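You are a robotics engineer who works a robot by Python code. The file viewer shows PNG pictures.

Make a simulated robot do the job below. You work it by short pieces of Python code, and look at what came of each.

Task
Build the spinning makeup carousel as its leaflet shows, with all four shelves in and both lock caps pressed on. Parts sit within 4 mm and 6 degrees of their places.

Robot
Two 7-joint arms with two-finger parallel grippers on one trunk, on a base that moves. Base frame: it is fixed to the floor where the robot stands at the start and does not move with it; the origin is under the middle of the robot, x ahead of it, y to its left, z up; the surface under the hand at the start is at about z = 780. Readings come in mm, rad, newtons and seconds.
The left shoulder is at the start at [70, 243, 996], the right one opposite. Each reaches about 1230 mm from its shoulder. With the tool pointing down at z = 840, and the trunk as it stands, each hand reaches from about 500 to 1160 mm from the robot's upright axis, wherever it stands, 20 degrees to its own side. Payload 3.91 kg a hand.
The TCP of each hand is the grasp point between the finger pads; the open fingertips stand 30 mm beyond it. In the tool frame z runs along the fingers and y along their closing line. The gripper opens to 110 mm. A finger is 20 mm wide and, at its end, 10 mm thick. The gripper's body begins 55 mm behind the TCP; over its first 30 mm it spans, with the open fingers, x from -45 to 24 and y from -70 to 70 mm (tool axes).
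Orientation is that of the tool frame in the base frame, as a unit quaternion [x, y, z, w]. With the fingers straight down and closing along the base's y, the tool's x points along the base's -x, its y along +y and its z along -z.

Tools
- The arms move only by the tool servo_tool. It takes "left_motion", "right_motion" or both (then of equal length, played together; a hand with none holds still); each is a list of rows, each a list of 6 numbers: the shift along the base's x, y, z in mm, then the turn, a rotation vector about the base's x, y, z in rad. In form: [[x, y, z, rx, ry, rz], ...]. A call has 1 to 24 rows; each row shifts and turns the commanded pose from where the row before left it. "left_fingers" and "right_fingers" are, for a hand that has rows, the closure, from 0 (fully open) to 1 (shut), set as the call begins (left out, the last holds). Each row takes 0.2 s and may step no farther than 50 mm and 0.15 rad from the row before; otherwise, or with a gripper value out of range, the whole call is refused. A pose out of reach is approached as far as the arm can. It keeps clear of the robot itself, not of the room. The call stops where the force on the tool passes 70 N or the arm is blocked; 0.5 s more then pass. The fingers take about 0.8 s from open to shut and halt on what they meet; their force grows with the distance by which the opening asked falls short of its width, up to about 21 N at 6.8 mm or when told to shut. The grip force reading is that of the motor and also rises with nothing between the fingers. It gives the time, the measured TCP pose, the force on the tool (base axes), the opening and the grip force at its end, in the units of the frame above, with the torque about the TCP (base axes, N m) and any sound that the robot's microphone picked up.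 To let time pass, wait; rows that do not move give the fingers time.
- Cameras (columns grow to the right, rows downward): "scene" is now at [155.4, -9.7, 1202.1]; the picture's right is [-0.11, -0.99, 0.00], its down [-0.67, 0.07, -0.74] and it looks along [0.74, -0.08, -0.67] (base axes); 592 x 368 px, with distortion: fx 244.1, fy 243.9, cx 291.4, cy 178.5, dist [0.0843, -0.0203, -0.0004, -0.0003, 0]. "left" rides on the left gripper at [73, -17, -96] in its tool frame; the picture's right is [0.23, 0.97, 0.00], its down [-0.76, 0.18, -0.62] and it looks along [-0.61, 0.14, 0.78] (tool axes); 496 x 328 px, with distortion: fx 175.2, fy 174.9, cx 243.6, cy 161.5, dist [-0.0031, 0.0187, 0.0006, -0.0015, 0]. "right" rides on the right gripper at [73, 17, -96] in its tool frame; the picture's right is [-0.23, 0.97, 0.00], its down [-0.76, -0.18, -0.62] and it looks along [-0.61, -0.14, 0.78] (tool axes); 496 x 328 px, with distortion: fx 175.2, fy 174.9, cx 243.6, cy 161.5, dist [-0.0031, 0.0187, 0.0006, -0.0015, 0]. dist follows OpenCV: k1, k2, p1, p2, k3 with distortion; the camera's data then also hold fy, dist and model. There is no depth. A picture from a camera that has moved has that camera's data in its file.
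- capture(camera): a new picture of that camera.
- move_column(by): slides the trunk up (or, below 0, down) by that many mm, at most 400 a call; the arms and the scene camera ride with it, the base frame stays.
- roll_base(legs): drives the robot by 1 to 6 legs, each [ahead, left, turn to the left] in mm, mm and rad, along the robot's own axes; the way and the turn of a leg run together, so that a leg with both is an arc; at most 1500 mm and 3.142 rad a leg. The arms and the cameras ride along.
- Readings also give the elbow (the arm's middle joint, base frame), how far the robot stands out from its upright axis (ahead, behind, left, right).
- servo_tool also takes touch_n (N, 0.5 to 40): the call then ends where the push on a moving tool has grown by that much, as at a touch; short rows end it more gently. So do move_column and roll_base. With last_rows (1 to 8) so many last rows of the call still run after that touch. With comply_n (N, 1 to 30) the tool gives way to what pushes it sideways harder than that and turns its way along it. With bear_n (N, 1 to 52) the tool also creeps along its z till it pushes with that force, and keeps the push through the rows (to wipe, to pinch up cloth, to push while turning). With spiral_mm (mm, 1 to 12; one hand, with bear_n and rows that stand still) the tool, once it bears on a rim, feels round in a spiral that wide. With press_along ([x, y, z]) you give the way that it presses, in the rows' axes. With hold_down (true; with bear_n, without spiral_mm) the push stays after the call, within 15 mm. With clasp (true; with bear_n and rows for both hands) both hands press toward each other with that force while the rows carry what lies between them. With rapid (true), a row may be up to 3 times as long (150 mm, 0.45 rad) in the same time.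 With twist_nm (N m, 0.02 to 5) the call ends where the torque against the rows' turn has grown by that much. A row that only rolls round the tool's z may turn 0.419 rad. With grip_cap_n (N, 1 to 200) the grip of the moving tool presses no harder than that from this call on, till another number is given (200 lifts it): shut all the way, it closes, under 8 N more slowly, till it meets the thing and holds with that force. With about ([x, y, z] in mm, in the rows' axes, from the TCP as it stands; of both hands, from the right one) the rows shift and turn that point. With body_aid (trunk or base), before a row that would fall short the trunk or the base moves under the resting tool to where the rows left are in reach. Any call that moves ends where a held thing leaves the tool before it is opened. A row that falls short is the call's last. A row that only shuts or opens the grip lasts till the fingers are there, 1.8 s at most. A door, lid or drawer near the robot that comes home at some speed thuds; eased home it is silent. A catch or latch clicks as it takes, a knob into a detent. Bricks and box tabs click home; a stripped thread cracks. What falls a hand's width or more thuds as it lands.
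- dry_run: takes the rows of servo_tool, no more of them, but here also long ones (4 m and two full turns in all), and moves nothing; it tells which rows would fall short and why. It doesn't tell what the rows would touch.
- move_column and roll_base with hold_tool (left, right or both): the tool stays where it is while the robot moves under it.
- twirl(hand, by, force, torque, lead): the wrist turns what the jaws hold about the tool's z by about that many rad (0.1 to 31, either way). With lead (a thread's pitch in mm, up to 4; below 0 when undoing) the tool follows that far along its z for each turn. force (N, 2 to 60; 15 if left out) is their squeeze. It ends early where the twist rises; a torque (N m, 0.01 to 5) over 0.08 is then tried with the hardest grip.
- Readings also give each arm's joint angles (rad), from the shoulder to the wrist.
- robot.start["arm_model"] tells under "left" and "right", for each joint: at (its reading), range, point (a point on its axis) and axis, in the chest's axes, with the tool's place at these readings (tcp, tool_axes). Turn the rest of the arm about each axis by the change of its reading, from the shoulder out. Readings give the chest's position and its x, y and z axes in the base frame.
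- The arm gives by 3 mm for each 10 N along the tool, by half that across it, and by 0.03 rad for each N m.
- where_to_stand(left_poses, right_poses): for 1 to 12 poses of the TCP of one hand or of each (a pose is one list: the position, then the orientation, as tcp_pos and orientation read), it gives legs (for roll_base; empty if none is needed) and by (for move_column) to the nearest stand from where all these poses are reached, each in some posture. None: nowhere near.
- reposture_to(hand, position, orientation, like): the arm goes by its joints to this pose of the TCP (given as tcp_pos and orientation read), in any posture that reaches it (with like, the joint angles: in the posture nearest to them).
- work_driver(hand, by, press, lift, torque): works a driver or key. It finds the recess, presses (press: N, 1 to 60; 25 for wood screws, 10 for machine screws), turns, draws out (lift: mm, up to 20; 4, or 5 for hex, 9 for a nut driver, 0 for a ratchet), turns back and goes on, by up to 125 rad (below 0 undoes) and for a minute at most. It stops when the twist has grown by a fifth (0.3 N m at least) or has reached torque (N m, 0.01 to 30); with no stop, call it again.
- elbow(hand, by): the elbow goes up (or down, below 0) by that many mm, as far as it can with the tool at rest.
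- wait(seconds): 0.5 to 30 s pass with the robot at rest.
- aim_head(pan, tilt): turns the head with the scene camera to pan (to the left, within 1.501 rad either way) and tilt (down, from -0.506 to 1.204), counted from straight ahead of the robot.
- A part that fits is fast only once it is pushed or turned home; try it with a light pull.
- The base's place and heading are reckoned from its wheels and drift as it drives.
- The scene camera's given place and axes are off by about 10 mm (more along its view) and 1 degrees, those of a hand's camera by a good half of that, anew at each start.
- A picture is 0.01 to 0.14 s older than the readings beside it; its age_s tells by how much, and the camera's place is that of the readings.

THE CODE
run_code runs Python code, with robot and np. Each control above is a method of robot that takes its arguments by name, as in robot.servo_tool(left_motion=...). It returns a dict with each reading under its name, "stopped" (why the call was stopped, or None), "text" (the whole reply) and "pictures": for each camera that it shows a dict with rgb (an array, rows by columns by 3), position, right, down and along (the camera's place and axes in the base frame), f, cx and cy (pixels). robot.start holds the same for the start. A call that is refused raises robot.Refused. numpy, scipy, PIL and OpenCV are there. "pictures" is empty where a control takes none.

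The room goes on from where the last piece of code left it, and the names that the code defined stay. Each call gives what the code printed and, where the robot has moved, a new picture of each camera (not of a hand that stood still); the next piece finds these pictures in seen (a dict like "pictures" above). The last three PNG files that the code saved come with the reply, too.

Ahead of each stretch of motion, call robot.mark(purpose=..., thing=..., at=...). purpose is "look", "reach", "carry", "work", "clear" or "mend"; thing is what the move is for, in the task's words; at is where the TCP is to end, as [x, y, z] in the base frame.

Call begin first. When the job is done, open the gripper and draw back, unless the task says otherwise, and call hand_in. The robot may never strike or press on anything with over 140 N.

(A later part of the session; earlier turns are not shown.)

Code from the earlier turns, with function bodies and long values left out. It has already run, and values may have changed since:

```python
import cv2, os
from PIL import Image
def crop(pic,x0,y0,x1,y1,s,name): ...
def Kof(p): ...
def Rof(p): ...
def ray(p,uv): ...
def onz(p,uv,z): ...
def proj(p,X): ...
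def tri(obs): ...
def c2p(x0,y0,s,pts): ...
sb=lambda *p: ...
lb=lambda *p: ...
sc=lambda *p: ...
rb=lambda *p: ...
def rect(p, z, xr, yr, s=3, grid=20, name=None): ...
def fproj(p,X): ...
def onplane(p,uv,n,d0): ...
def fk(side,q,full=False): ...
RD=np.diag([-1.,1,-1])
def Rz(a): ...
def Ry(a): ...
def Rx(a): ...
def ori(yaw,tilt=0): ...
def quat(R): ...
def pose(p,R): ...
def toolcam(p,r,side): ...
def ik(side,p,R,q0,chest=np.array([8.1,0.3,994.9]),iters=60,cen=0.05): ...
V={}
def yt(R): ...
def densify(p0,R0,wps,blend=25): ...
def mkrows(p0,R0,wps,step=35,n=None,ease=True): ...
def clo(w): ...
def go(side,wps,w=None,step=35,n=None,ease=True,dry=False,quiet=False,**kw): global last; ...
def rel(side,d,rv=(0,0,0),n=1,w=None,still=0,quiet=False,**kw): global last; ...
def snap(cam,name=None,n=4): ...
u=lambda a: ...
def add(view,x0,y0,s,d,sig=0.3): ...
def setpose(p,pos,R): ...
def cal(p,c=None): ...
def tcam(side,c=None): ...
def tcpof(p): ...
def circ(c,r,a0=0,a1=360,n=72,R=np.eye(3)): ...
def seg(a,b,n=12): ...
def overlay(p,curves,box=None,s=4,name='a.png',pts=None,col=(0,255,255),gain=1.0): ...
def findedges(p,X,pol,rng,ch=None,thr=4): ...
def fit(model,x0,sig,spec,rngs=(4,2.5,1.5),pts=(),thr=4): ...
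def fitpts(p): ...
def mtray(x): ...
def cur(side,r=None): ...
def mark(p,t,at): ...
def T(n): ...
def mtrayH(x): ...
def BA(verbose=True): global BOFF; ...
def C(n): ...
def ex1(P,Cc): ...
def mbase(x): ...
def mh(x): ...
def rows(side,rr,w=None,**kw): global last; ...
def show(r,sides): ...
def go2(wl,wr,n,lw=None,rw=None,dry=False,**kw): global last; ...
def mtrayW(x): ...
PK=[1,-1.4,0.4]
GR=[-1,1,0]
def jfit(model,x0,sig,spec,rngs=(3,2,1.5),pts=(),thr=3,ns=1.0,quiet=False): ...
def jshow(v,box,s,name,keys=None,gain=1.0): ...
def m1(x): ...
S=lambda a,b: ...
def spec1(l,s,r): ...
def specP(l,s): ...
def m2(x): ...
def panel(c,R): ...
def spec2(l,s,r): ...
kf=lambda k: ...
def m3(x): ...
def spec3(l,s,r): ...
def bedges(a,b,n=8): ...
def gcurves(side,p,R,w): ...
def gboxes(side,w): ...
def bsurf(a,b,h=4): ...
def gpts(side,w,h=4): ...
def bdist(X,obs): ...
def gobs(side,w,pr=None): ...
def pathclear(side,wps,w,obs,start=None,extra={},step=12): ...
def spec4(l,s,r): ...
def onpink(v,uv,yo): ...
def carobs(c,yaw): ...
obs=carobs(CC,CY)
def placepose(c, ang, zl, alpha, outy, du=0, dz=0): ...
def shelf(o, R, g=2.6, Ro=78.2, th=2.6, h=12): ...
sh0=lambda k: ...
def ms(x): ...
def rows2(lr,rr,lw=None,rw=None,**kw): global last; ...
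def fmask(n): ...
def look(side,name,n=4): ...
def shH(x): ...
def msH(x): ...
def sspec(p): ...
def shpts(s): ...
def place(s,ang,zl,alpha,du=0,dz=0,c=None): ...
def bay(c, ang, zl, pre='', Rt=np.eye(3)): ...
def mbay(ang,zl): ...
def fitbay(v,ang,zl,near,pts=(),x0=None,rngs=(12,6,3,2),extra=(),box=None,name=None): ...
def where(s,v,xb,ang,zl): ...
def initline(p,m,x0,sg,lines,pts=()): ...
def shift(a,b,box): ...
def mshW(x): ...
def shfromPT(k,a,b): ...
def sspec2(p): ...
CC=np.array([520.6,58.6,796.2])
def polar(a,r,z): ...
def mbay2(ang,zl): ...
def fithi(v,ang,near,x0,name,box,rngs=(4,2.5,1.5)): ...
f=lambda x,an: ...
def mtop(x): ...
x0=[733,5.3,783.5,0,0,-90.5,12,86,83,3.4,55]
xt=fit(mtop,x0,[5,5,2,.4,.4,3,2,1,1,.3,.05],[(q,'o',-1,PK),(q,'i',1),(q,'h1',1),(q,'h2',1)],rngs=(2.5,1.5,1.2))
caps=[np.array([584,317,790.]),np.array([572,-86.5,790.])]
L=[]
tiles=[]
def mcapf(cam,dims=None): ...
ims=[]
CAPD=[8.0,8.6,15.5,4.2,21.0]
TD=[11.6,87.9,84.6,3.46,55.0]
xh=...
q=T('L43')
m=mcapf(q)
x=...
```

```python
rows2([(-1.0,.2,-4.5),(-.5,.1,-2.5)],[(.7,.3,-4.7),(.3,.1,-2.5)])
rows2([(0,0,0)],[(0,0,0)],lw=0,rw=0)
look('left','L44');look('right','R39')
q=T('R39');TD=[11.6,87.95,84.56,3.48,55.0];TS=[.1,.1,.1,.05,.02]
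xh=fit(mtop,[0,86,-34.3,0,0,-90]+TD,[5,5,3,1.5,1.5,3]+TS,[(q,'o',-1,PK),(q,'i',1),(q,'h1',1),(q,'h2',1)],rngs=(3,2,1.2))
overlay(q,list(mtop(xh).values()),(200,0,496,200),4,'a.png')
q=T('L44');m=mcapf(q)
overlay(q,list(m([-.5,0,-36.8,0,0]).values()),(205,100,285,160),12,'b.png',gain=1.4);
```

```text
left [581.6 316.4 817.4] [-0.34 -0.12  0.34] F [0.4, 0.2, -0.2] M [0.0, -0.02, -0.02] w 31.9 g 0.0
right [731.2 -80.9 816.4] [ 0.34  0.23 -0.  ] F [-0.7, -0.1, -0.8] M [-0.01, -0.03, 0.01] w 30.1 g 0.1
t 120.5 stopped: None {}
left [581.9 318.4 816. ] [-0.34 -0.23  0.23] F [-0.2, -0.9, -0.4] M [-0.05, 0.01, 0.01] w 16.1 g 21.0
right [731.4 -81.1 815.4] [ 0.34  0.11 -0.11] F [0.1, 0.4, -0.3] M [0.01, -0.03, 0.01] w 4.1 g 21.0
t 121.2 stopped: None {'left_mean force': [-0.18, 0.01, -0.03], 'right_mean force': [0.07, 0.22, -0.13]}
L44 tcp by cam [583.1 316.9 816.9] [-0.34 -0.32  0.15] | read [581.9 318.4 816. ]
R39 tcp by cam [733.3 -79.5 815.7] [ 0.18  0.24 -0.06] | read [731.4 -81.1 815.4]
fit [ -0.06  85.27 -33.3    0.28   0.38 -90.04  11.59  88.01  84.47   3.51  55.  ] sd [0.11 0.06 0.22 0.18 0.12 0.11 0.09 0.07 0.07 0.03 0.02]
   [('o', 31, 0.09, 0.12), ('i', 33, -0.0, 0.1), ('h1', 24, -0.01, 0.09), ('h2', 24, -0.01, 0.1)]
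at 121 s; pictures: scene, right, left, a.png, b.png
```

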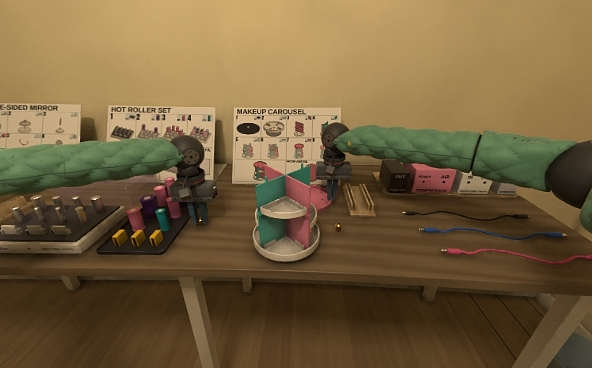

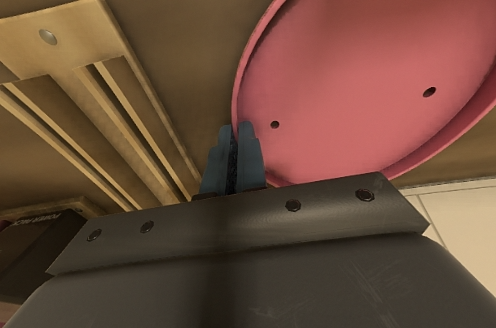

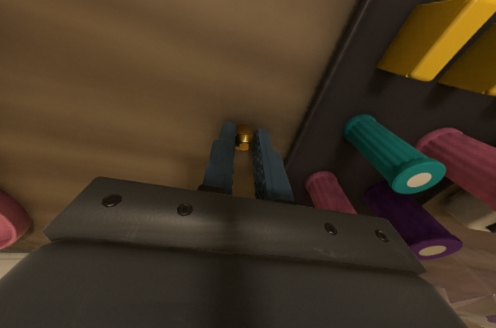

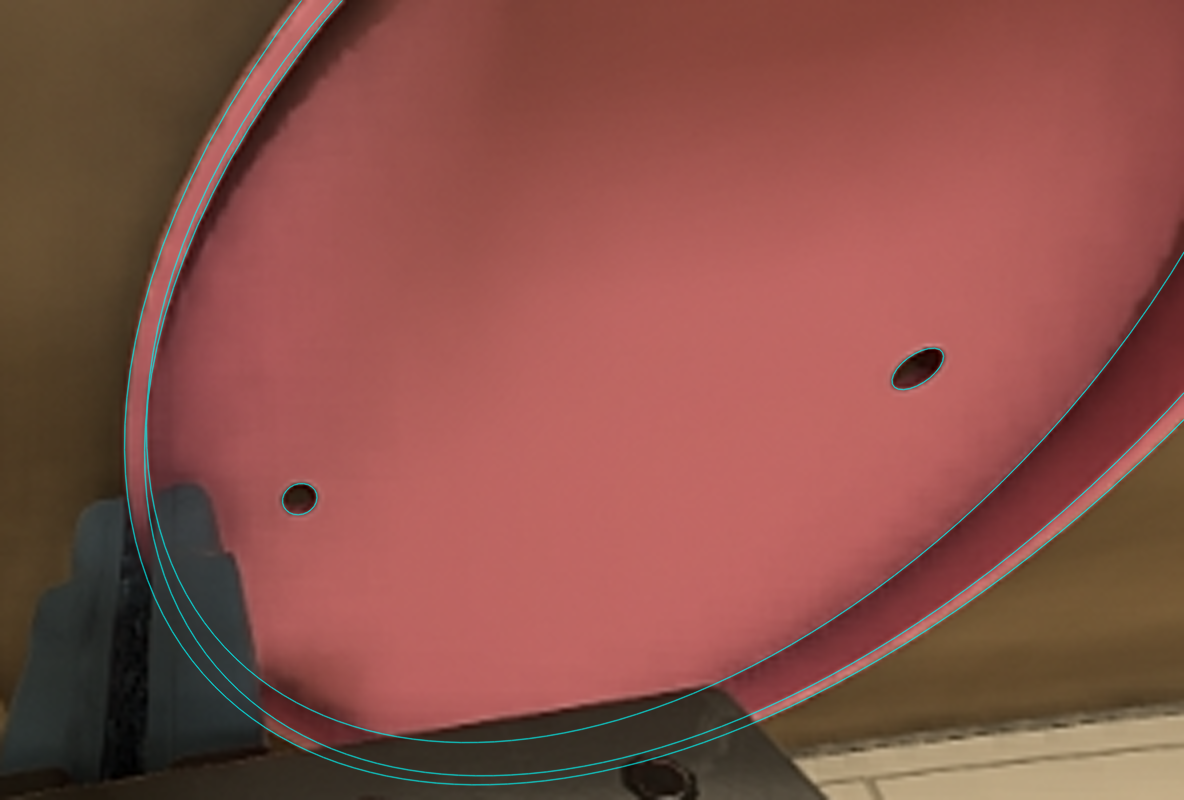

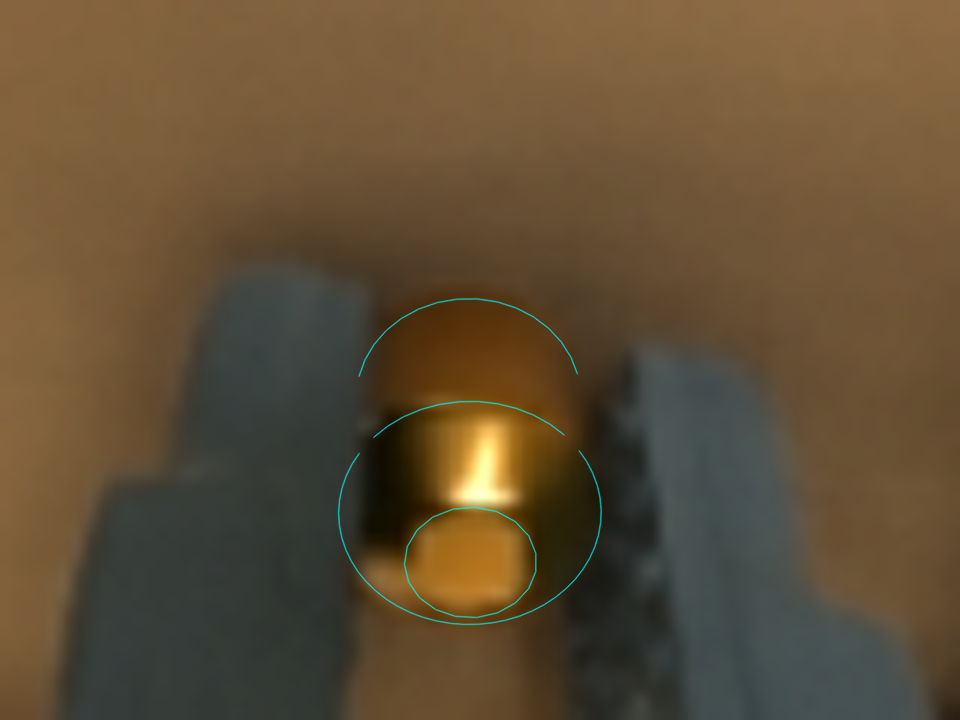

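```python
HT=np.array([0,85.3,-33.4])
def tcp_for(c,yaw): return np.array(c,float)-Rz(yaw)@HT
wr=[(tcp_for((731,6,830),0.2),ori(0.2)),(tcp_for((724,7,930),6),ori(6)),(tcp_for((716,10,995),16),ori(16)),(tcp_for((680,20,1010),28),ori(28))]
wl=[((582,313,865),ori(0)),((555,255,990),ori(0)),((520,185,1035),ori(0))]
trp=np.vstack([circ(HT+[0,0,z],r,n=60) for z in(-3,12) for r in(88,60,30)])@RD
pathclear('right',wr,4,obs,extra={'tray':trp});pathclear('left',wl,16,obs)
go2(wl,wr,13,dry=True)
mark('carry','top tray',tcp_for((520.6,58.6,979),44.3))
go2(wl,wr,13)
look('left','L45');look('right','R40');snap('scene','S40')
q=T('R40')
xh=fit(mtop,list(xh[:6])+TD,[5,5,3,2,2,3]+TS,[(q,'o',-1,PK),(q,'i',1),(q,'h1',1,PK),(q,'h2',1,PK)],rngs=(4,2,1.2))
overlay(q,list(mtop(xh).values()),(200,0,496,200),4,'a.png')
q=C('L45');top=CC+[0,0,180]
overlay(q,list(panel(top,Rz(-45.7)).values())+[v for k,v in panel(top,Rz(44.3)).items() if 'peg' not in k],(0,0,260,220),4,'b.png');print(panel(top,Rz(0)).keys())
```

```text
clear [40.0, 39.5, 39.0, 38.8, 41.5, 46.7, 54.1, 53.8, 47.2, 42.9, 41.4, 40.6, 39.9, 41.0, 44.4, 50.6, 52.0, 50.8, 51.8, 47.6, 43.2, 39.6, 36.8, 35.2, 33.6] (33.6, 'peg3', 'tray')
clear [125.3, 124.9, 125.6, 127.3, 130.1, 130.2, 130.8, 126.5, 121.7, 117.4, 112.7, 108.6, 105.7, 103.9, 103.3, 104.0, 105.9, 104.4, 102.6, 96.6, 91.3, 85.1, 80.1, 76.5, 71.7] (71.7, 'pan1', 'f2')
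every row is in reach
left [ 521.3  184.9 1033.8] [ 0.23  0.34 -0.  ] F [-0.2, -0.8, -0.1] M [0.0, 0.02, -0.01] w 16.1 g 20.6
right [ 719.9  -57.8 1042.7] [28.02 -0.14 -0.08] F [-1.0, 0.8, -1.3] M [-0.1, -0.05, -0.02] w 4.2 g 21.8
t 124.8 stopped: None {}
L45 tcp by cam [ 520.5  185.8 1035.5] [ 0.17  0.32 -0.04] | read [ 521.3  184.9 1033.8]
R40 tcp by cam [ 721.6  -55.9 1042. ] [27.84 -0.08 -0.03] | read [ 719.9  -57.8 1042.7]
fit [  0.19  85.27 -35.09  -0.32   0.35 -89.88  11.61  87.96  84.54   3.45  55.  ] sd [0.14 0.08 0.3  0.25 0.13 0.14 0.09 0.08 0.07 0.04 0.02]
   [('o', 27, 0.06, 0.16), ('i', 33, -0.05, 0.16), ('h1', 17, 0.11, 0.11), ('h2', 24, -0.05, 0.11)]
dict_keys(['tnL', 'tfL', 'bnL', 'bfL', 'enL', 'efL', 'sunL', 'sdnL', 'sufL', 'sdfL', 'tnR', 'tfR', 'bnR', 'bfR', 'enR', 'efR', 'sunR', 'sdnR', 'sufR', 'sdfR', 'axd', 'axu', 'pegn', 'pegf'])
at 125 s; pictures: scene, right, left, a.png, b.png
```

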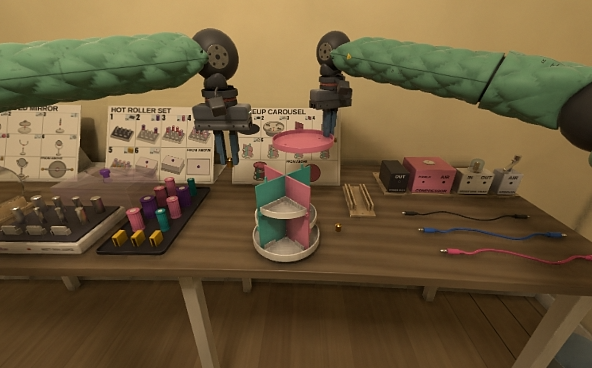

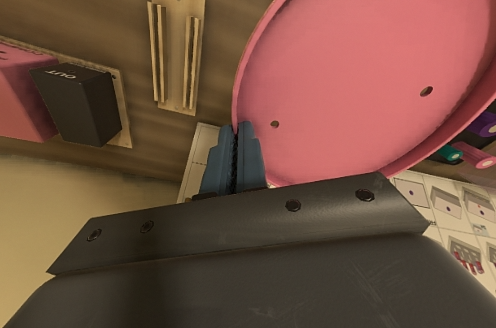

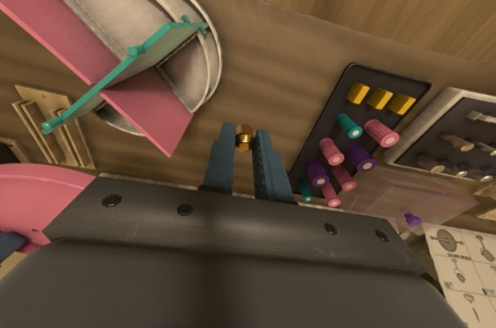

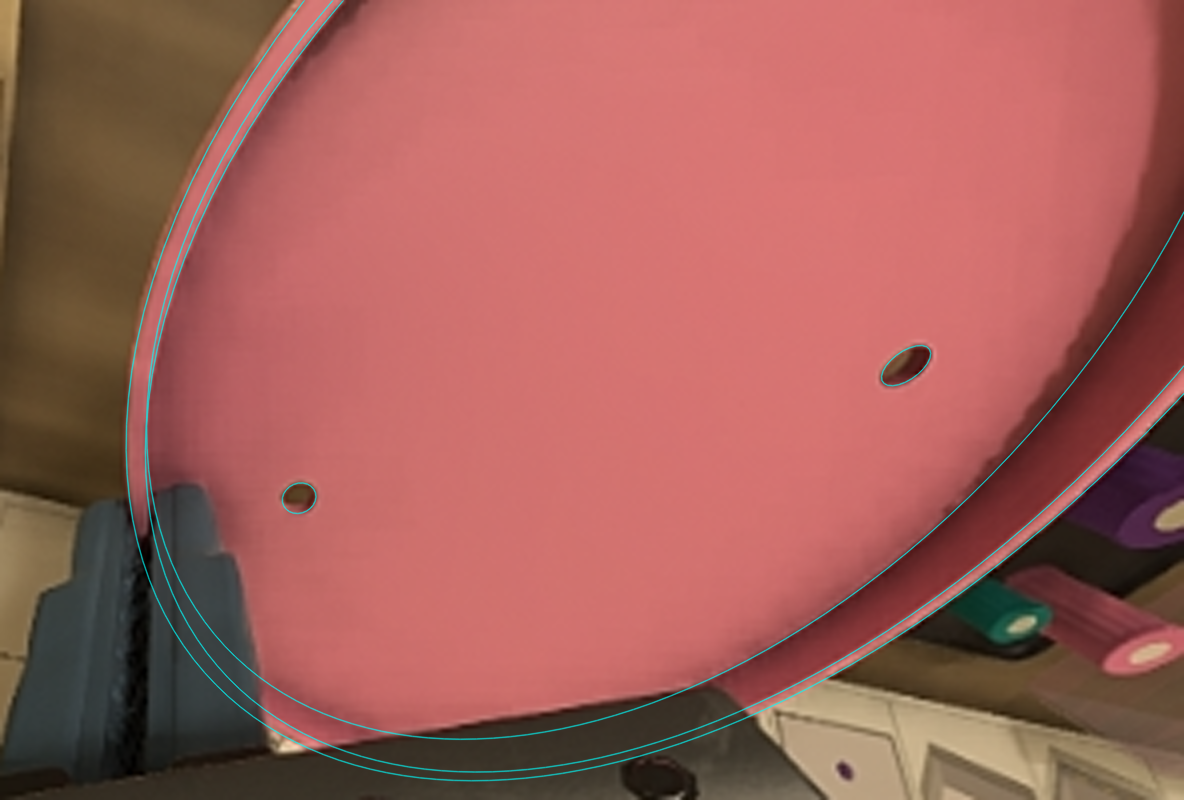

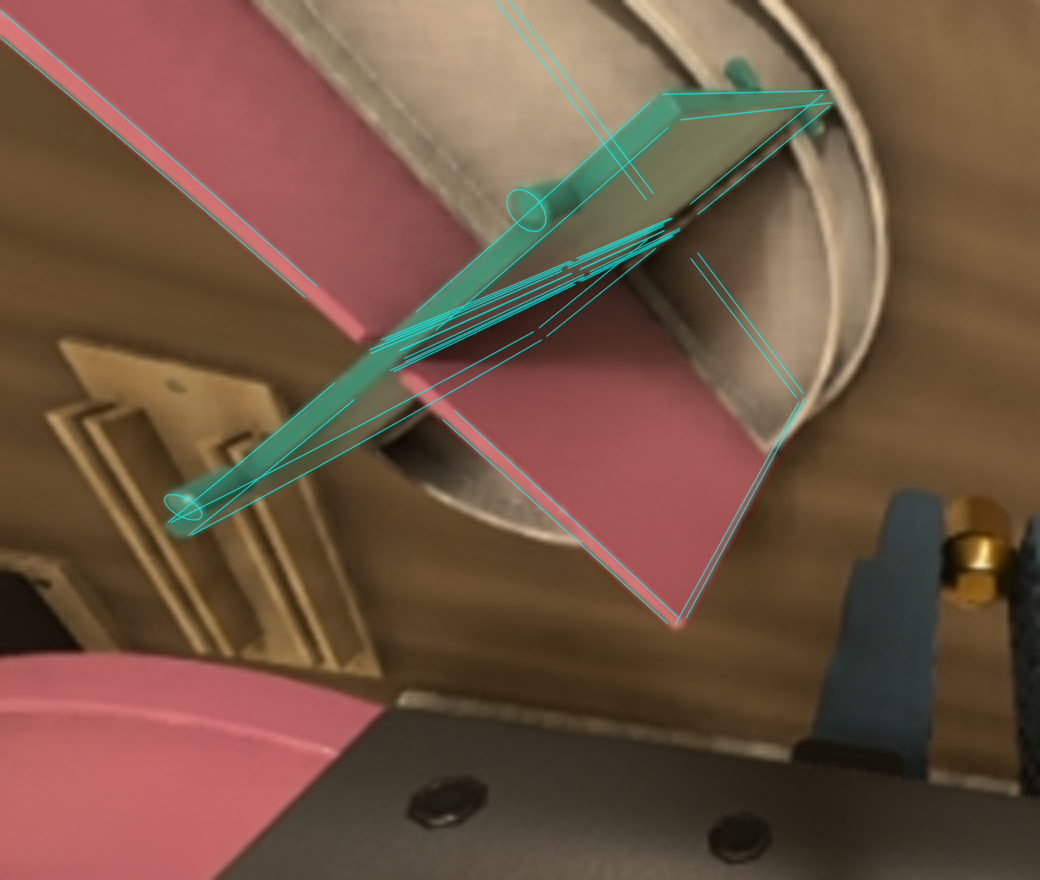

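```python
def mcrossf(cam):
    cp=np.array(cam['position'])
    def m(x):
        c=np.array(x[:3]);R0=Rx(x[3])@Ry(x[4]);R=R0@Rz(x[5]);Rp=R0@Rz(x[5]+90+x[6]);hp,rp,rt,dz,da=x[7:12]
        f=lambda *a:c+R@np.array(a,float);g=lambda *a:c+R@[da,0,dz]+Rp@np.array(a,float)
        d={}
        for nm,sg in(('L',1),('R',-1)):
            d['g'+nm]=seg(f(-44,2*sg,0),f(48,2*sg,0),30);d['go'+nm]=seg(f(-80,2*sg,0),f(-61,2*sg,0),8)
            d['pa'+nm]=seg(g(-80,2*sg,0),g(-6,2*sg,0),20);d['pb'+nm]=seg(g(6,2*sg,0),g(80,2*sg,0),20)
        d['ge']=seg(f(-82,-1.2,0),f(-82,1.2,0),4)
        for nm,o in(('n',-55),('f',55)):
            v=R.T@(cp-f(o,0,0));a=np.degrees(np.arctan2(v[1],v[0]))
            for s_,t in(('L',90),('R',-90)):
                e=np.r_[u(a+t)[:2],0]*rp;d['p'+nm+s_]=seg(f(*(e+[o,0,1])),f(*(e+[o,0,hp-1.5])),8)
            d['t'+nm]=circ(f(o,0,hp),rt,n=20,R=R);d['b'+nm]=circ(f(o,0,0),rp,a-80,a+80,10,R=R)
        return d
    return m
xx0=list(CC+[0,0,180])+[0,0,-45.7,0,13.5,3,2.3,0,0]
ims=[]
for k in('L45','L41','R36'):
    q=C(k);M=mcrossf(q)(xx0)
    for nm in 'nf':
        uv=fproj(q,(M['t'+nm].mean(0)-[0,0,6])[None])[0].astype(int);box=(uv[0]-18,uv[1]-18,uv[0]+18,uv[1]+18)
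        ims.append(overlay(q,[],box,11,None,gain=1.3))
Image.fromarray(np.vstack([np.hstack(ims[0::2]),np.hstack(ims[1::2])])).save('a.png')
ims=[];XX={}
for k in('L45','L41','R36'):
    q=C(k);m=mcrossf(q)
    spec=[(q,a,0,GR) for a in('gL','gR','goL','goR','pnL','pnR','pfL','pfR')]+[(q,a,0,[1,0,0]) for a in('paL','paR','pbL','pbR')]
    x=fit(m,xx0,[3,3,2,.3,.3,1,.3,.01,.3,.01,.3,.3],spec,rngs=(2.2,1.5,1.2));XX[k]=x;M=m(x)
    for nm in 'nf':
        uv=fproj(q,(M['t'+nm].mean(0)-[0,0,6])[None])[0].astype(int);box=(uv[0]-18,uv[1]-18,uv[0]+18,uv[1]+18)
        ims.append(overlay(q,list(M.values()),box,11,None,gain=1.3))
Image.fromarray(np.vstack([np.hstack(ims[0::2]),np.hstack(ims[1::2])])).save('b.png')
```

```text
fit [519.54  59.49 976.14  -0.06  -0.39 -45.75   0.25  13.5    2.57   2.3    0.62   0.67] sd [0.3  0.48 0.83 0.24 0.26 0.05 0.19 0.01 0.05 0.01 0.31 0.28]
   [('gL', 30, -0.01, 0.1), ('gR', 30, 0.1, 0.1), ('goL', 8, -0.21, 0.21), ('goR', 8, 0.15, 0.15), ('pnL', 8, 0.09, 0.09), ('pnR', 8, -0.31, 0.31), ('pfL', 8, -0.27, 0.27), ('pfR', 6, 0.15, 0.25), ('paL', 13, -0.01, 0.09), ('paR', 13, -0.1, 0.1), ('pbL', 20, 0.09, 0.09), ('pbR', 19, -0.11, 0.11)]
fit [521.04  58.22 978.19   0.04   0.04 -45.56  -0.08  13.5    3.48   2.3    0.02   0.47] sd [0.22 0.24 0.41 0.26 0.27 0.18 0.18 0.01 0.13 0.01 0.3  0.11]
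   [('gL', 26, -0.01, 0.18), ('gR', 30, -0.0, 0.11), ('goL', 5, -0.19, 0.19), ('goR', 6, 0.11, 0.11), ('pnL', 2, 0.38, 0.7), ('pnR', 7, -0.14, 0.34), ('pfL', 8, 0.0, 0.0), ('pfR', 1, 0.39, 0.39), ('paL', 14, -0.11, 0.16), ('paR', 17, 0.09, 0.09), ('pbL', 19, -0.01, 0.21), ('pbR', 20, -0.01, 0.09)]
fit [520.94  59.64 977.15  -0.05  -0.2  -45.66  -0.04  13.5    2.77   2.3    0.14   0.19] sd [0.28 0.19 0.72 0.26 0.26 0.04 0.15 0.01 0.06 0.01 0.28 0.25]
   [('gL', 30, -0.09, 0.09), ('gR', 30, 0.05, 0.1), ('goL', 8, -0.09, 0.09), ('goR', 8, 0.11, 0.11), ('pnL', 8, 0.25, 0.65), ('pnR', 8, 0.11, 0.11), ('pfL', 8, -0.03, 0.28), ('pfR', 8, -0.04, 0.09), ('paL', 17, -0.07, 0.11), ('paR', 14, 0.01, 0.1), ('pbL', 15, 0.08, 0.13), ('pbR', 15, -0.03, 0.08)]
at 125 s; pictures: a.png, b.png
```

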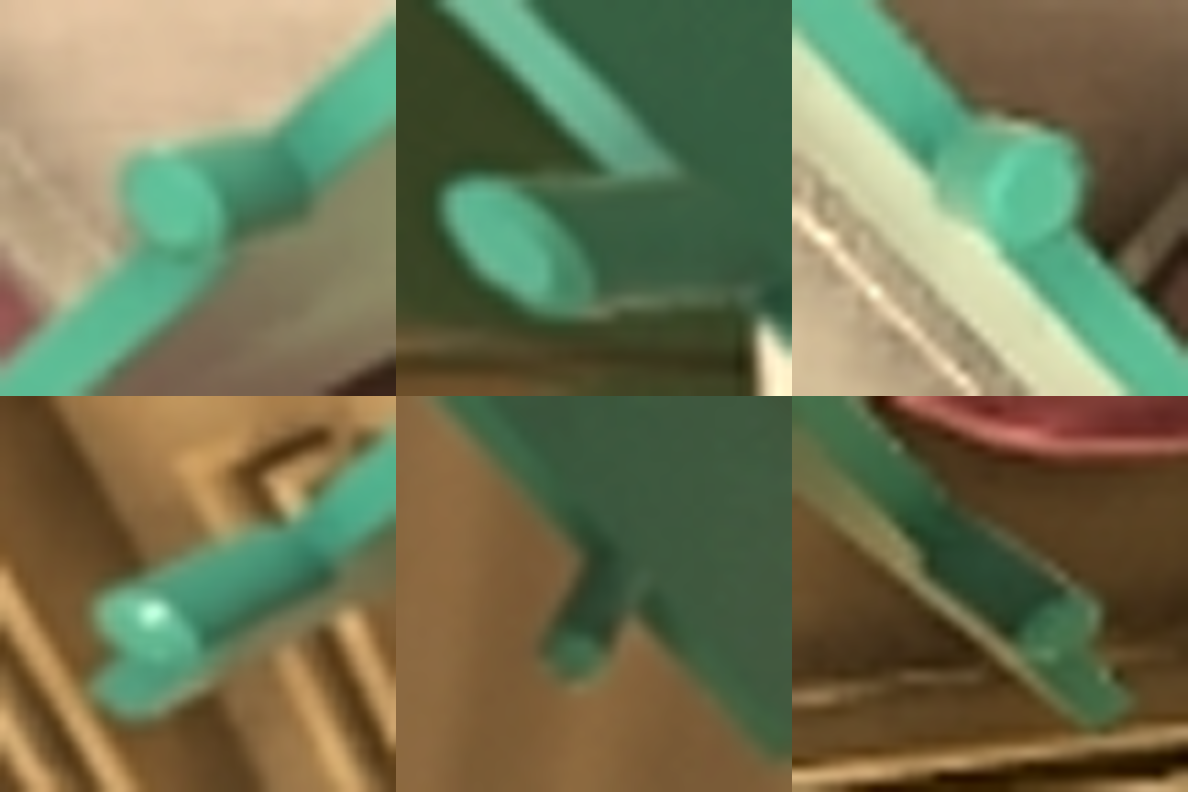

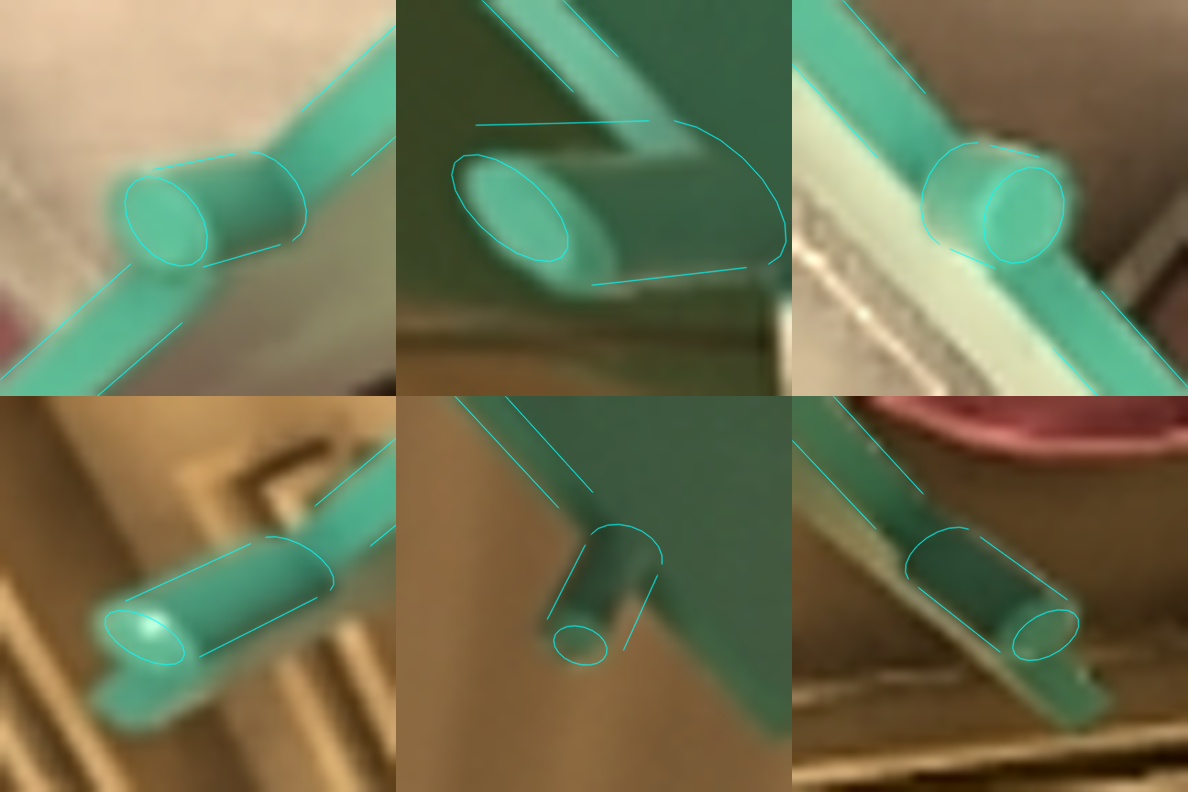

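```python
HT=np.array([0.2,85.3,-35.0])
def pose_for(c,yaw,roll=1.0):
    H=Rz(yaw)@Rx(roll);return (np.array(c,float)-H@HT,H@RD)
wr=[pose_for((560,50,1006),41),pose_for((520.8,59.2,998.5),44.2)]
O=dict(obs,**gobs('left',16))
trp=np.vstack([circ(HT+[0,0,z],r,n=90) for z in(-4,12) for r in(88,75,62,48,30)])@RD
pathclear('right',wr,4,O,extra={'tray':trp});pathclear('right',wr,4,gobs('left',16),extra={'tray':trp});go('right',wr,n=9,dry=True)
```

```text
clear [31.8, 22.5, 14.4, 13.2, 13.1, 12.9, 12.7, 12.9, 12.4, 12.0, 11.1, 9.6, 6.1, 4.9] (4.9, 'peg3', 'tray')
clear [113.7, 104.6, 96.2, 87.2, 76.9, 67.1, 57.8, 49.2, 41.5, 34.5, 29.1, 26.1, 23.6, 20.8] (20.8, 'lf2', 'tray')
every row is in reach
at 125 s; pictures: scene
```

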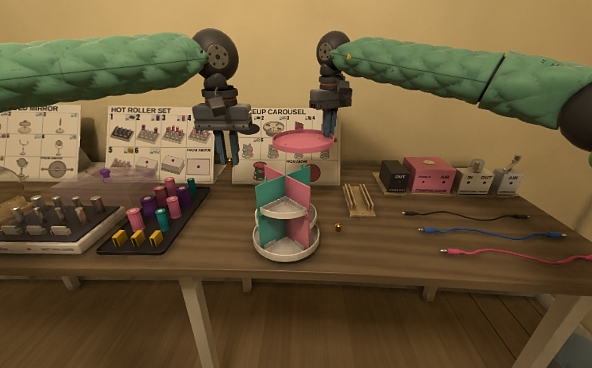

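```python
wr=[pose_for((540,54.5,1006),42.5),pose_for((520.8,59.2,999),44.2)]
go('right',wr,n=9)
look('left','L46');look('right','R41');snap('scene','S41')
q=T('R41')
xh=fit(mtop,list(xh[:6])+TD,[5,5,3,2,2,3]+TS,[(q,'o',-1,PK),(q,'i',1),(q,'h1',1,PK),(q,'h2',1,PK)],rngs=(3,2,1.2))
overlay(q,list(mtop(xh).values()),(200,0,496,200),4,'a.png')
print(shift('L45','L46',(320,60,430,160)))
def same(ref,new): return dict(C(ref),rgb=V[new]['rgb'])
q=same('L45','L46')
xl=fit(mtop,[519.7,59.5,999,0,0,-45.7]+TD,[5,5,3,2,2,3]+TS,[(q,'o',-1,PK),(q,'i',1),(q,'h1',1,PK),(q,'h2',1,PK)],rngs=(5,3,2,1.2))
M=mcrossf(q)(XX['L45'])
overlay(q,list(mtop(xl).values())+[M['tn'],M['tf']],(0,0,260,200),4,'b.png');
```

```text
right [ 578.6   -2.8 1034.8] [44.2   0.07  1.09] F [0.6, -0.5, -0.4] M [-0.1, -0.08, 0.0] w 4.2 g 21.0
t 127.0 stopped: None {}
L46 tcp by cam [ 520.5  185.9 1035.4] [ 0.17  0.31 -0.04] | read [ 521.4  184.9 1033.7]
R41 tcp by cam [ 579.5   -3.9 1034.4] [44.04 -0.08  1.04] | read [ 578.6   -2.8 1034.8]
fit [  0.11  85.28 -35.01  -0.5    0.34 -90.04  11.63  87.99  84.59   3.42  55.  ] sd [0.12 0.07 0.24 0.2  0.14 0.12 0.09 0.07 0.07 0.03 0.02]
   [('o', 30, 0.05, 0.2), ('i', 32, -0.0, 0.1), ('h1', 23, 0.17, 0.17), ('h2', 24, -0.08, 0.09)]
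[ 0.05 -0.01]
fit [ 517.78   58.95 1001.08   -0.26    0.05  -46.14   11.64   87.97   84.63    3.44   54.99] sd [0.1  0.11 0.17 0.12 0.12 0.06 0.09 0.07 0.07 0.03 0.02]
   [('o', 40, -0.06, 0.21), ('i', 44, 0.0, 0.12), ('h1', 24, 0.05, 0.23), ('h2', 19, 0.0, 0.09)]
at 127 s; pictures: scene, right, a.png, b.png
```

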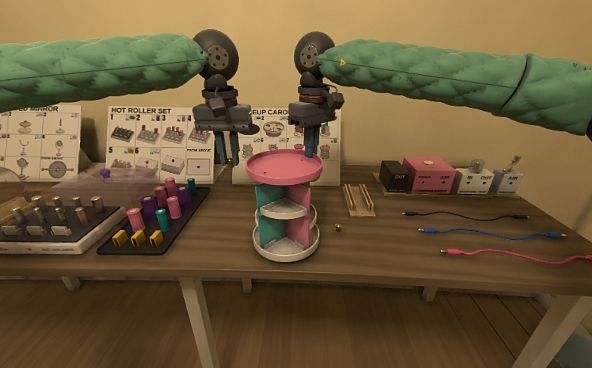

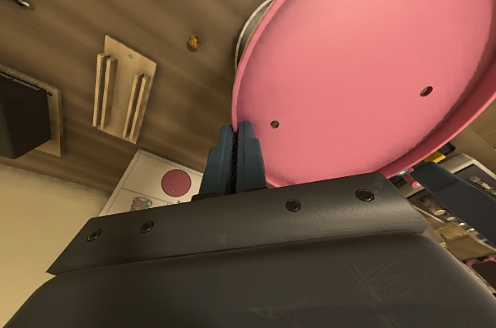

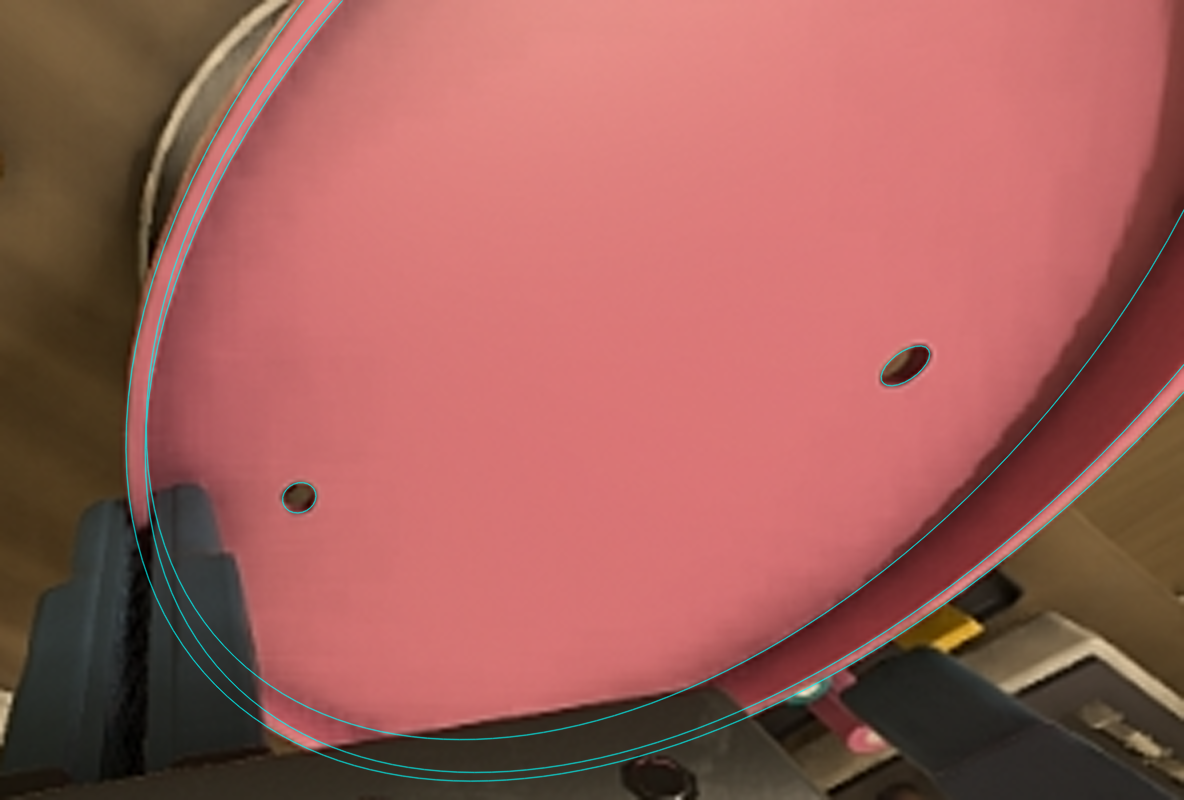

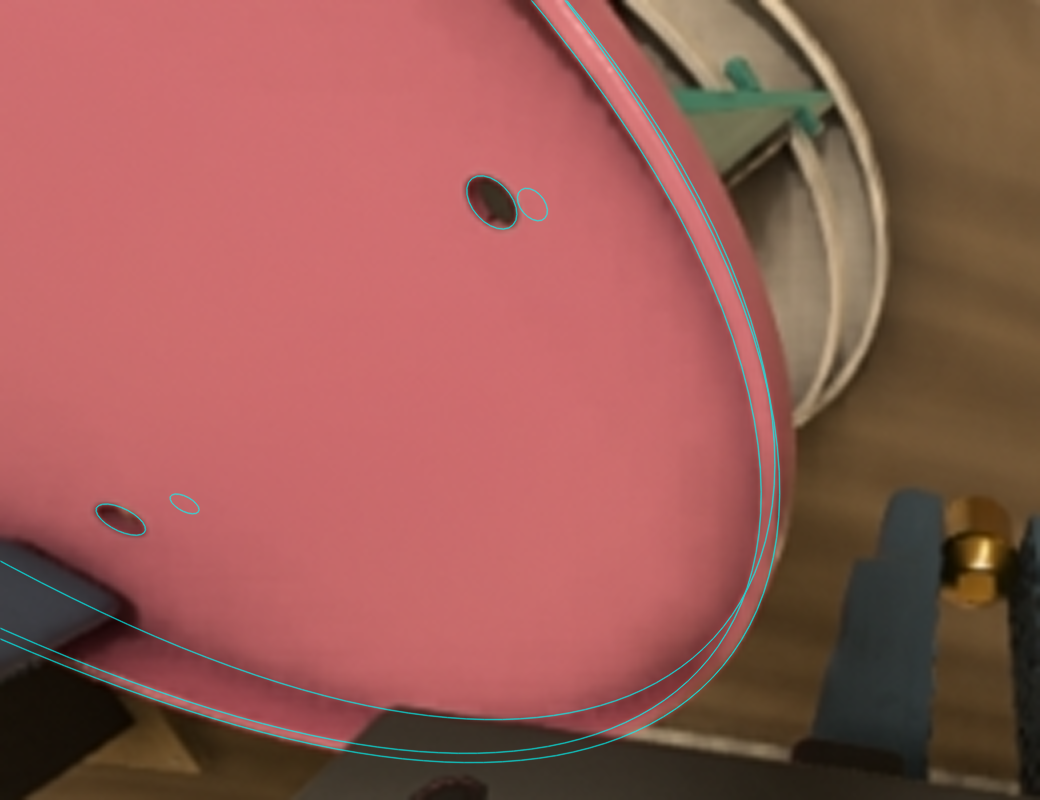

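```python
q=C('L45');M=mcrossf(q)(XX['L45'])
tn=fproj(q,M['tn'][:-1].mean(0)[None])[0];tf=fproj(q,M['tf'][:-1].mean(0)[None])[0];print(tn,tf)
def mpegf(cam):
    cp=np.array(cam['position']);m0=mcrossf(cam)
    def m(x):
        d=m0(x);c=np.array(x[:3]);R=Rx(x[3])@Ry(x[4])@Rz(x[5]);f=lambda *a:c+R@np.array(a,float)
        for nm,o in(('n',-55),('f',55)):
            v=R.T@(cp-f(o,0,0));a=np.degrees(np.arctan2(v[1],v[0]))
            d['s'+nm]=circ(f(o,0,x[7]-1),x[8],a-70,a+70,12,R=R);d['x'+nm]=circ(f(o,0,x[7]-1),x[8],a+95,a+265,14,R=R);d['c'+nm]=f(o,0,x[7])[None]
        return d
    return m
m=mpegf(q)
spec=[(q,a,0) for a in('gL','gR','goL','goR','pnL','pfL','pfR','sn','sf','ge')]+[(q,a,0,[1,0,0]) for a in('paL','paR','pbL','pbR')]
x=fit(m,list(XX['L45'][:7])+[13.5,3,2,0,0],[3,3,2,.3,.3,1,.3,1,.1,.01,.3,.3],spec,rngs=(1.5,1.2,1.2));M=m(x);xp=x
ims=[]
for nm in 'nf':
    uv=fproj(q,(M['t'+nm].mean(0)-[0,0,6])[None])[0].astype(int);box=(uv[0]-18,uv[1]-18,uv[0]+18,uv[1]+18)
    ims.append(overlay(q,list(M.values()),box,15,None,gain=1.3))
Image.fromarray(np.hstack(ims)).save('a.png')
print('pegs',M['cn'],M['cf'])
def holes(x):
    R=Rx(x[3])@Ry(x[4])@Rz(x[5]);return np.array([x[:3]+R@[-55,0,0],x[:3]+R@[55,0,0]])
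print('holes',holes(xl).round(2))
print(shift('S40','S41',(380,150,520,260)))
s=C('S40');ms=mpegf(s)
def mc2(x):
    d=ms(x);c=np.array(x[:3]);R=Rx(x[3])@Ry(x[4])@Rz(x[5]);P=panel(c,R);Q=panel(c,R@Rz(90))
    d.update({'G'+k:v[-len(v)//4:] if v[-1,2]>v[0,2] else v[:len(v)//4] for k,v in P.items() if k[0]=='e'});d.update({'P'+k:v[-len(v)//4:] if v[-1,2]>v[0,2] else v[:len(v)//4] for k,v in Q.items() if k[0]=='e'});return d
overlay(s,list(mc2(list(CC+[0,0,180])+[0,0,-45.7]+list(xp[6:])).values()),(240,145,330,205),12,'b.png')
s2=same('S40','S41')
xs=fit(mtop,[519.7,58.5,999,0,0,-45.7]+TD,[3,5,3,.5,.5,1]+TS,[(s2,'o',-1,PK),(s2,'h1',1,PK),(s2,'h2',1,PK)],rngs=(2,1.2))
overlay(s2,list(mtop(xs).values()),(240,140,330,200),12,'c.png');
```

```text
[132.632  50.687] [ 45.686 125.498]
fit [520.68  58.06 975.47  -0.25  -0.65 -45.73   0.27  13.26   2.93   2.     0.02  -0.07] sd [0.27 0.41 0.66 0.22 0.25 0.06 0.18 0.29 0.05 0.01 0.26 0.24]
   [('gL', 30, -0.09, 0.1), ('gR', 30, 0.0, 0.1), ('goL', 8, -0.54, 0.54), ('goR', 8, 0.26, 0.26), ('pnL', 8, 0.08, 0.08), ('pfL', 8, 0.02, 0.23), ('pfR', 8, 0.11, 0.11), ('sn', 11, -0.01, 0.11), ('sf', 12, -0.01, 0.09), ('ge', 1, 0.83, 0.83), ('paL', 13, 0.0, 0.1), ('paR', 13, -0.1, 0.1), ('pbL', 20, 0.11, 0.11), ('pbR', 19, -0.19, 0.19)]
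pegs [[482.142  97.495 988.121]] [[558.923  18.735 989.343]]
holes [[ 479.67   98.61 1000.93]
 [ 555.89   19.29 1001.23]]
[-0.19  0.34]
fit [ 518.36   58.26 1000.58   -0.23   -0.13  -47.29   11.6    88.     84.56    3.49   55.  ] sd [1.04 0.18 0.46 0.12 0.13 0.59 0.1  0.1  0.1  0.05 0.02]
   [('o', 91, -0.01, 0.18), ('h1', 6, -0.55, 0.55), ('h2', 21, -0.28, 0.29)]
at 127 s; pictures: a.png, b.png, c.png
```

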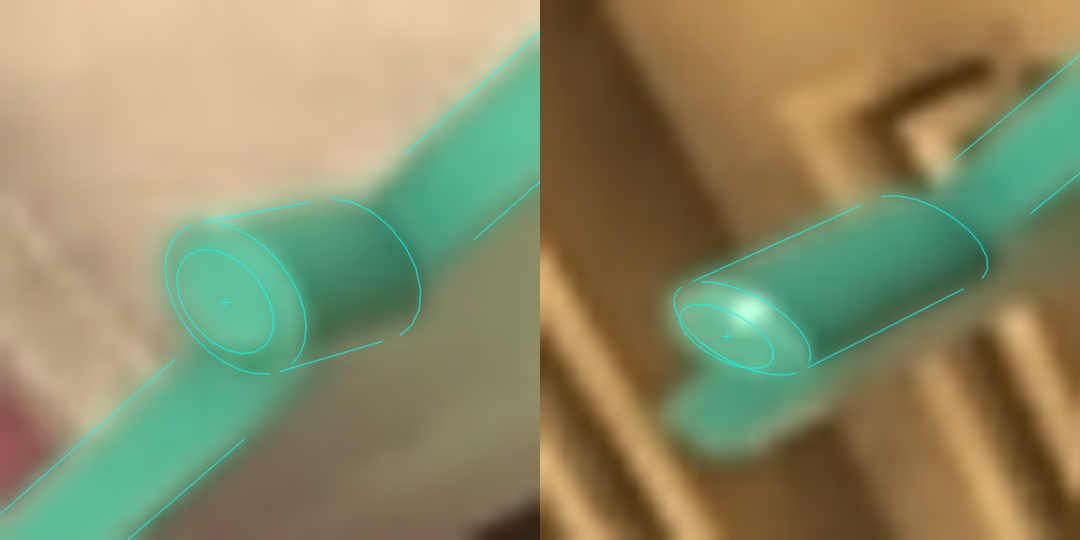

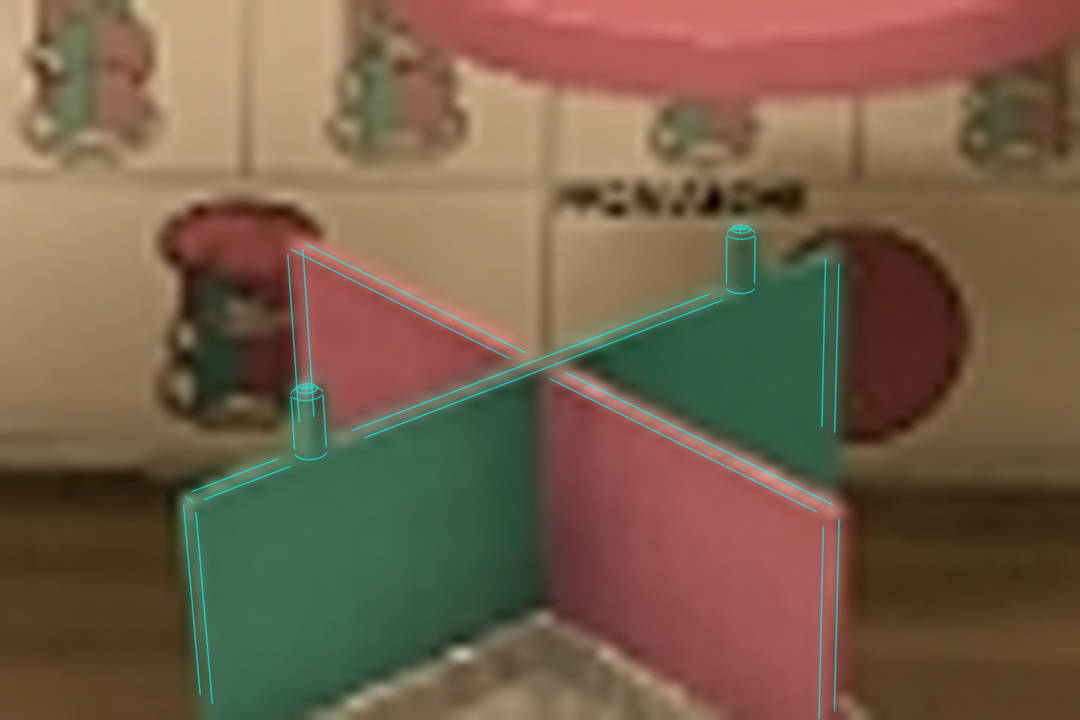

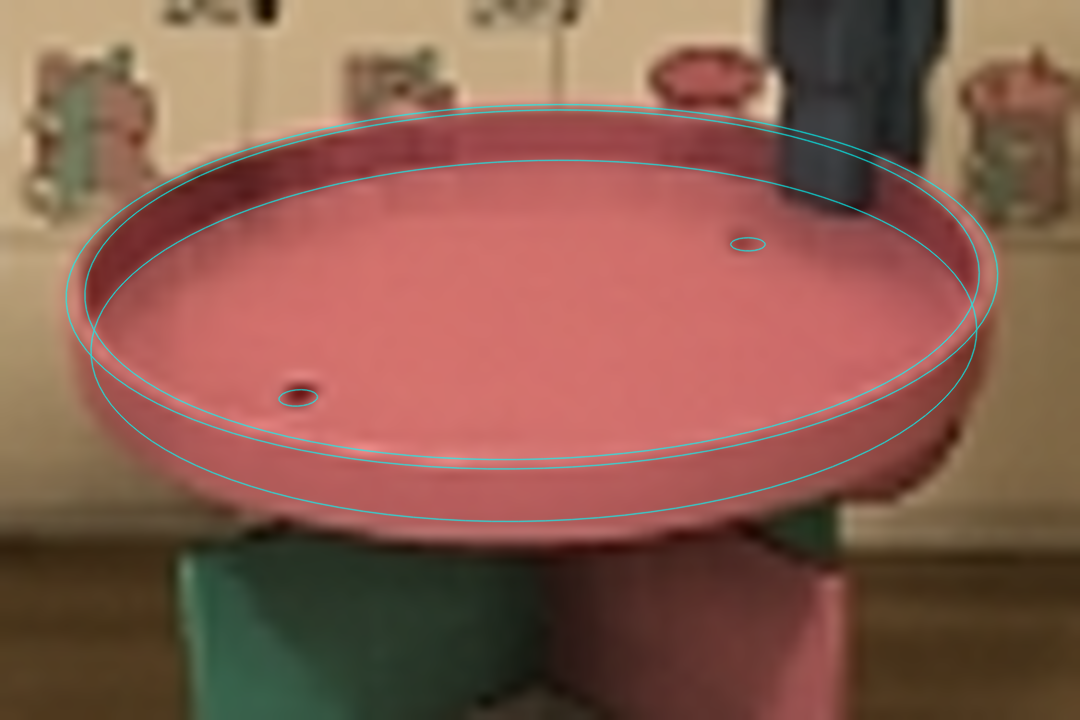

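```python
rel('right',(2.6,0.1,-5.5),(0,0,np.radians(.3)),n=2)
look('left','L47');look('right','R42')
print(shift('L45','L47',(320,60,430,160)))
q=same('L45','L47')
xl=fit(mtop,[520,58.8,995.6,0,0,-45.8]+TD,[5,5,3,2,2,3]+TS,[(q,'o',-1,PK),(q,'i',1),(q,'h1',1,PK),(q,'h2',1,PK)],rngs=(3,2,1.2));print(holes(xl).round(2))
M=mpegf(q)(xp);Mt=mtop(xl);ims=[]
for nm in('h2','h1'):
    uv=fproj(q,Mt[nm].mean(0)[None])[0].astype(int);box=(uv[0]-15,uv[1]-15,uv[0]+15,uv[1]+15)
    ims.append(overlay(q,[Mt[nm],M['tn'],M['tf']],box,14,None,gain=1.3))
q=T('R42');Mt=mtop(xh)
for nm in('h2','h1'):
    uv=fproj(q,Mt[nm].mean(0)[None])[0].astype(int);box=(uv[0]-15,uv[1]-15,uv[0]+15,uv[1]+15)
    ims.append(overlay(q,[Mt[nm],circ(Mt[nm][:-1].mean(0)-[0,0,6],2,n=20)],box,14,None,gain=1.3))
Image.fromarray(np.vstack([np.hstack(ims[:2]),np.hstack(ims[2:])])).save('a.png')
```

```text
right [ 580.5   -3.  1028. ] [44.67 -0.06  0.77] F [0.2, -0.1, -1.4] M [-0.09, -0.08, 0.01] w 4.2 g 20.8
t 127.8 stopped: None {}
L47 tcp by cam [ 520.5  185.9 1035.4] [ 0.17  0.31 -0.04] | read [ 521.4  185.  1033.7]
R42 tcp by cam [ 581.7   -1.5 1028.5] [44.62 -0.07  0.84] | read [ 580.5   -3.  1028. ]
[-0.02 -0.  ]
fit [519.02  59.31 994.59  -0.51  -0.01 -45.56  11.61  88.03  84.59   3.4   54.99] sd [0.1  0.11 0.18 0.11 0.13 0.05 0.09 0.07 0.07 0.03 0.02]
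   [('o', 41, -0.09, 0.21), ('i', 45, 0.02, 0.17), ('h1', 24, -0.05, 0.1), ('h2', 22, 0.1, 0.11)]
[[480.51  98.57 994.24]
 [557.52  20.04 994.94]]
at 128 s; pictures: scene, right, a.png
```

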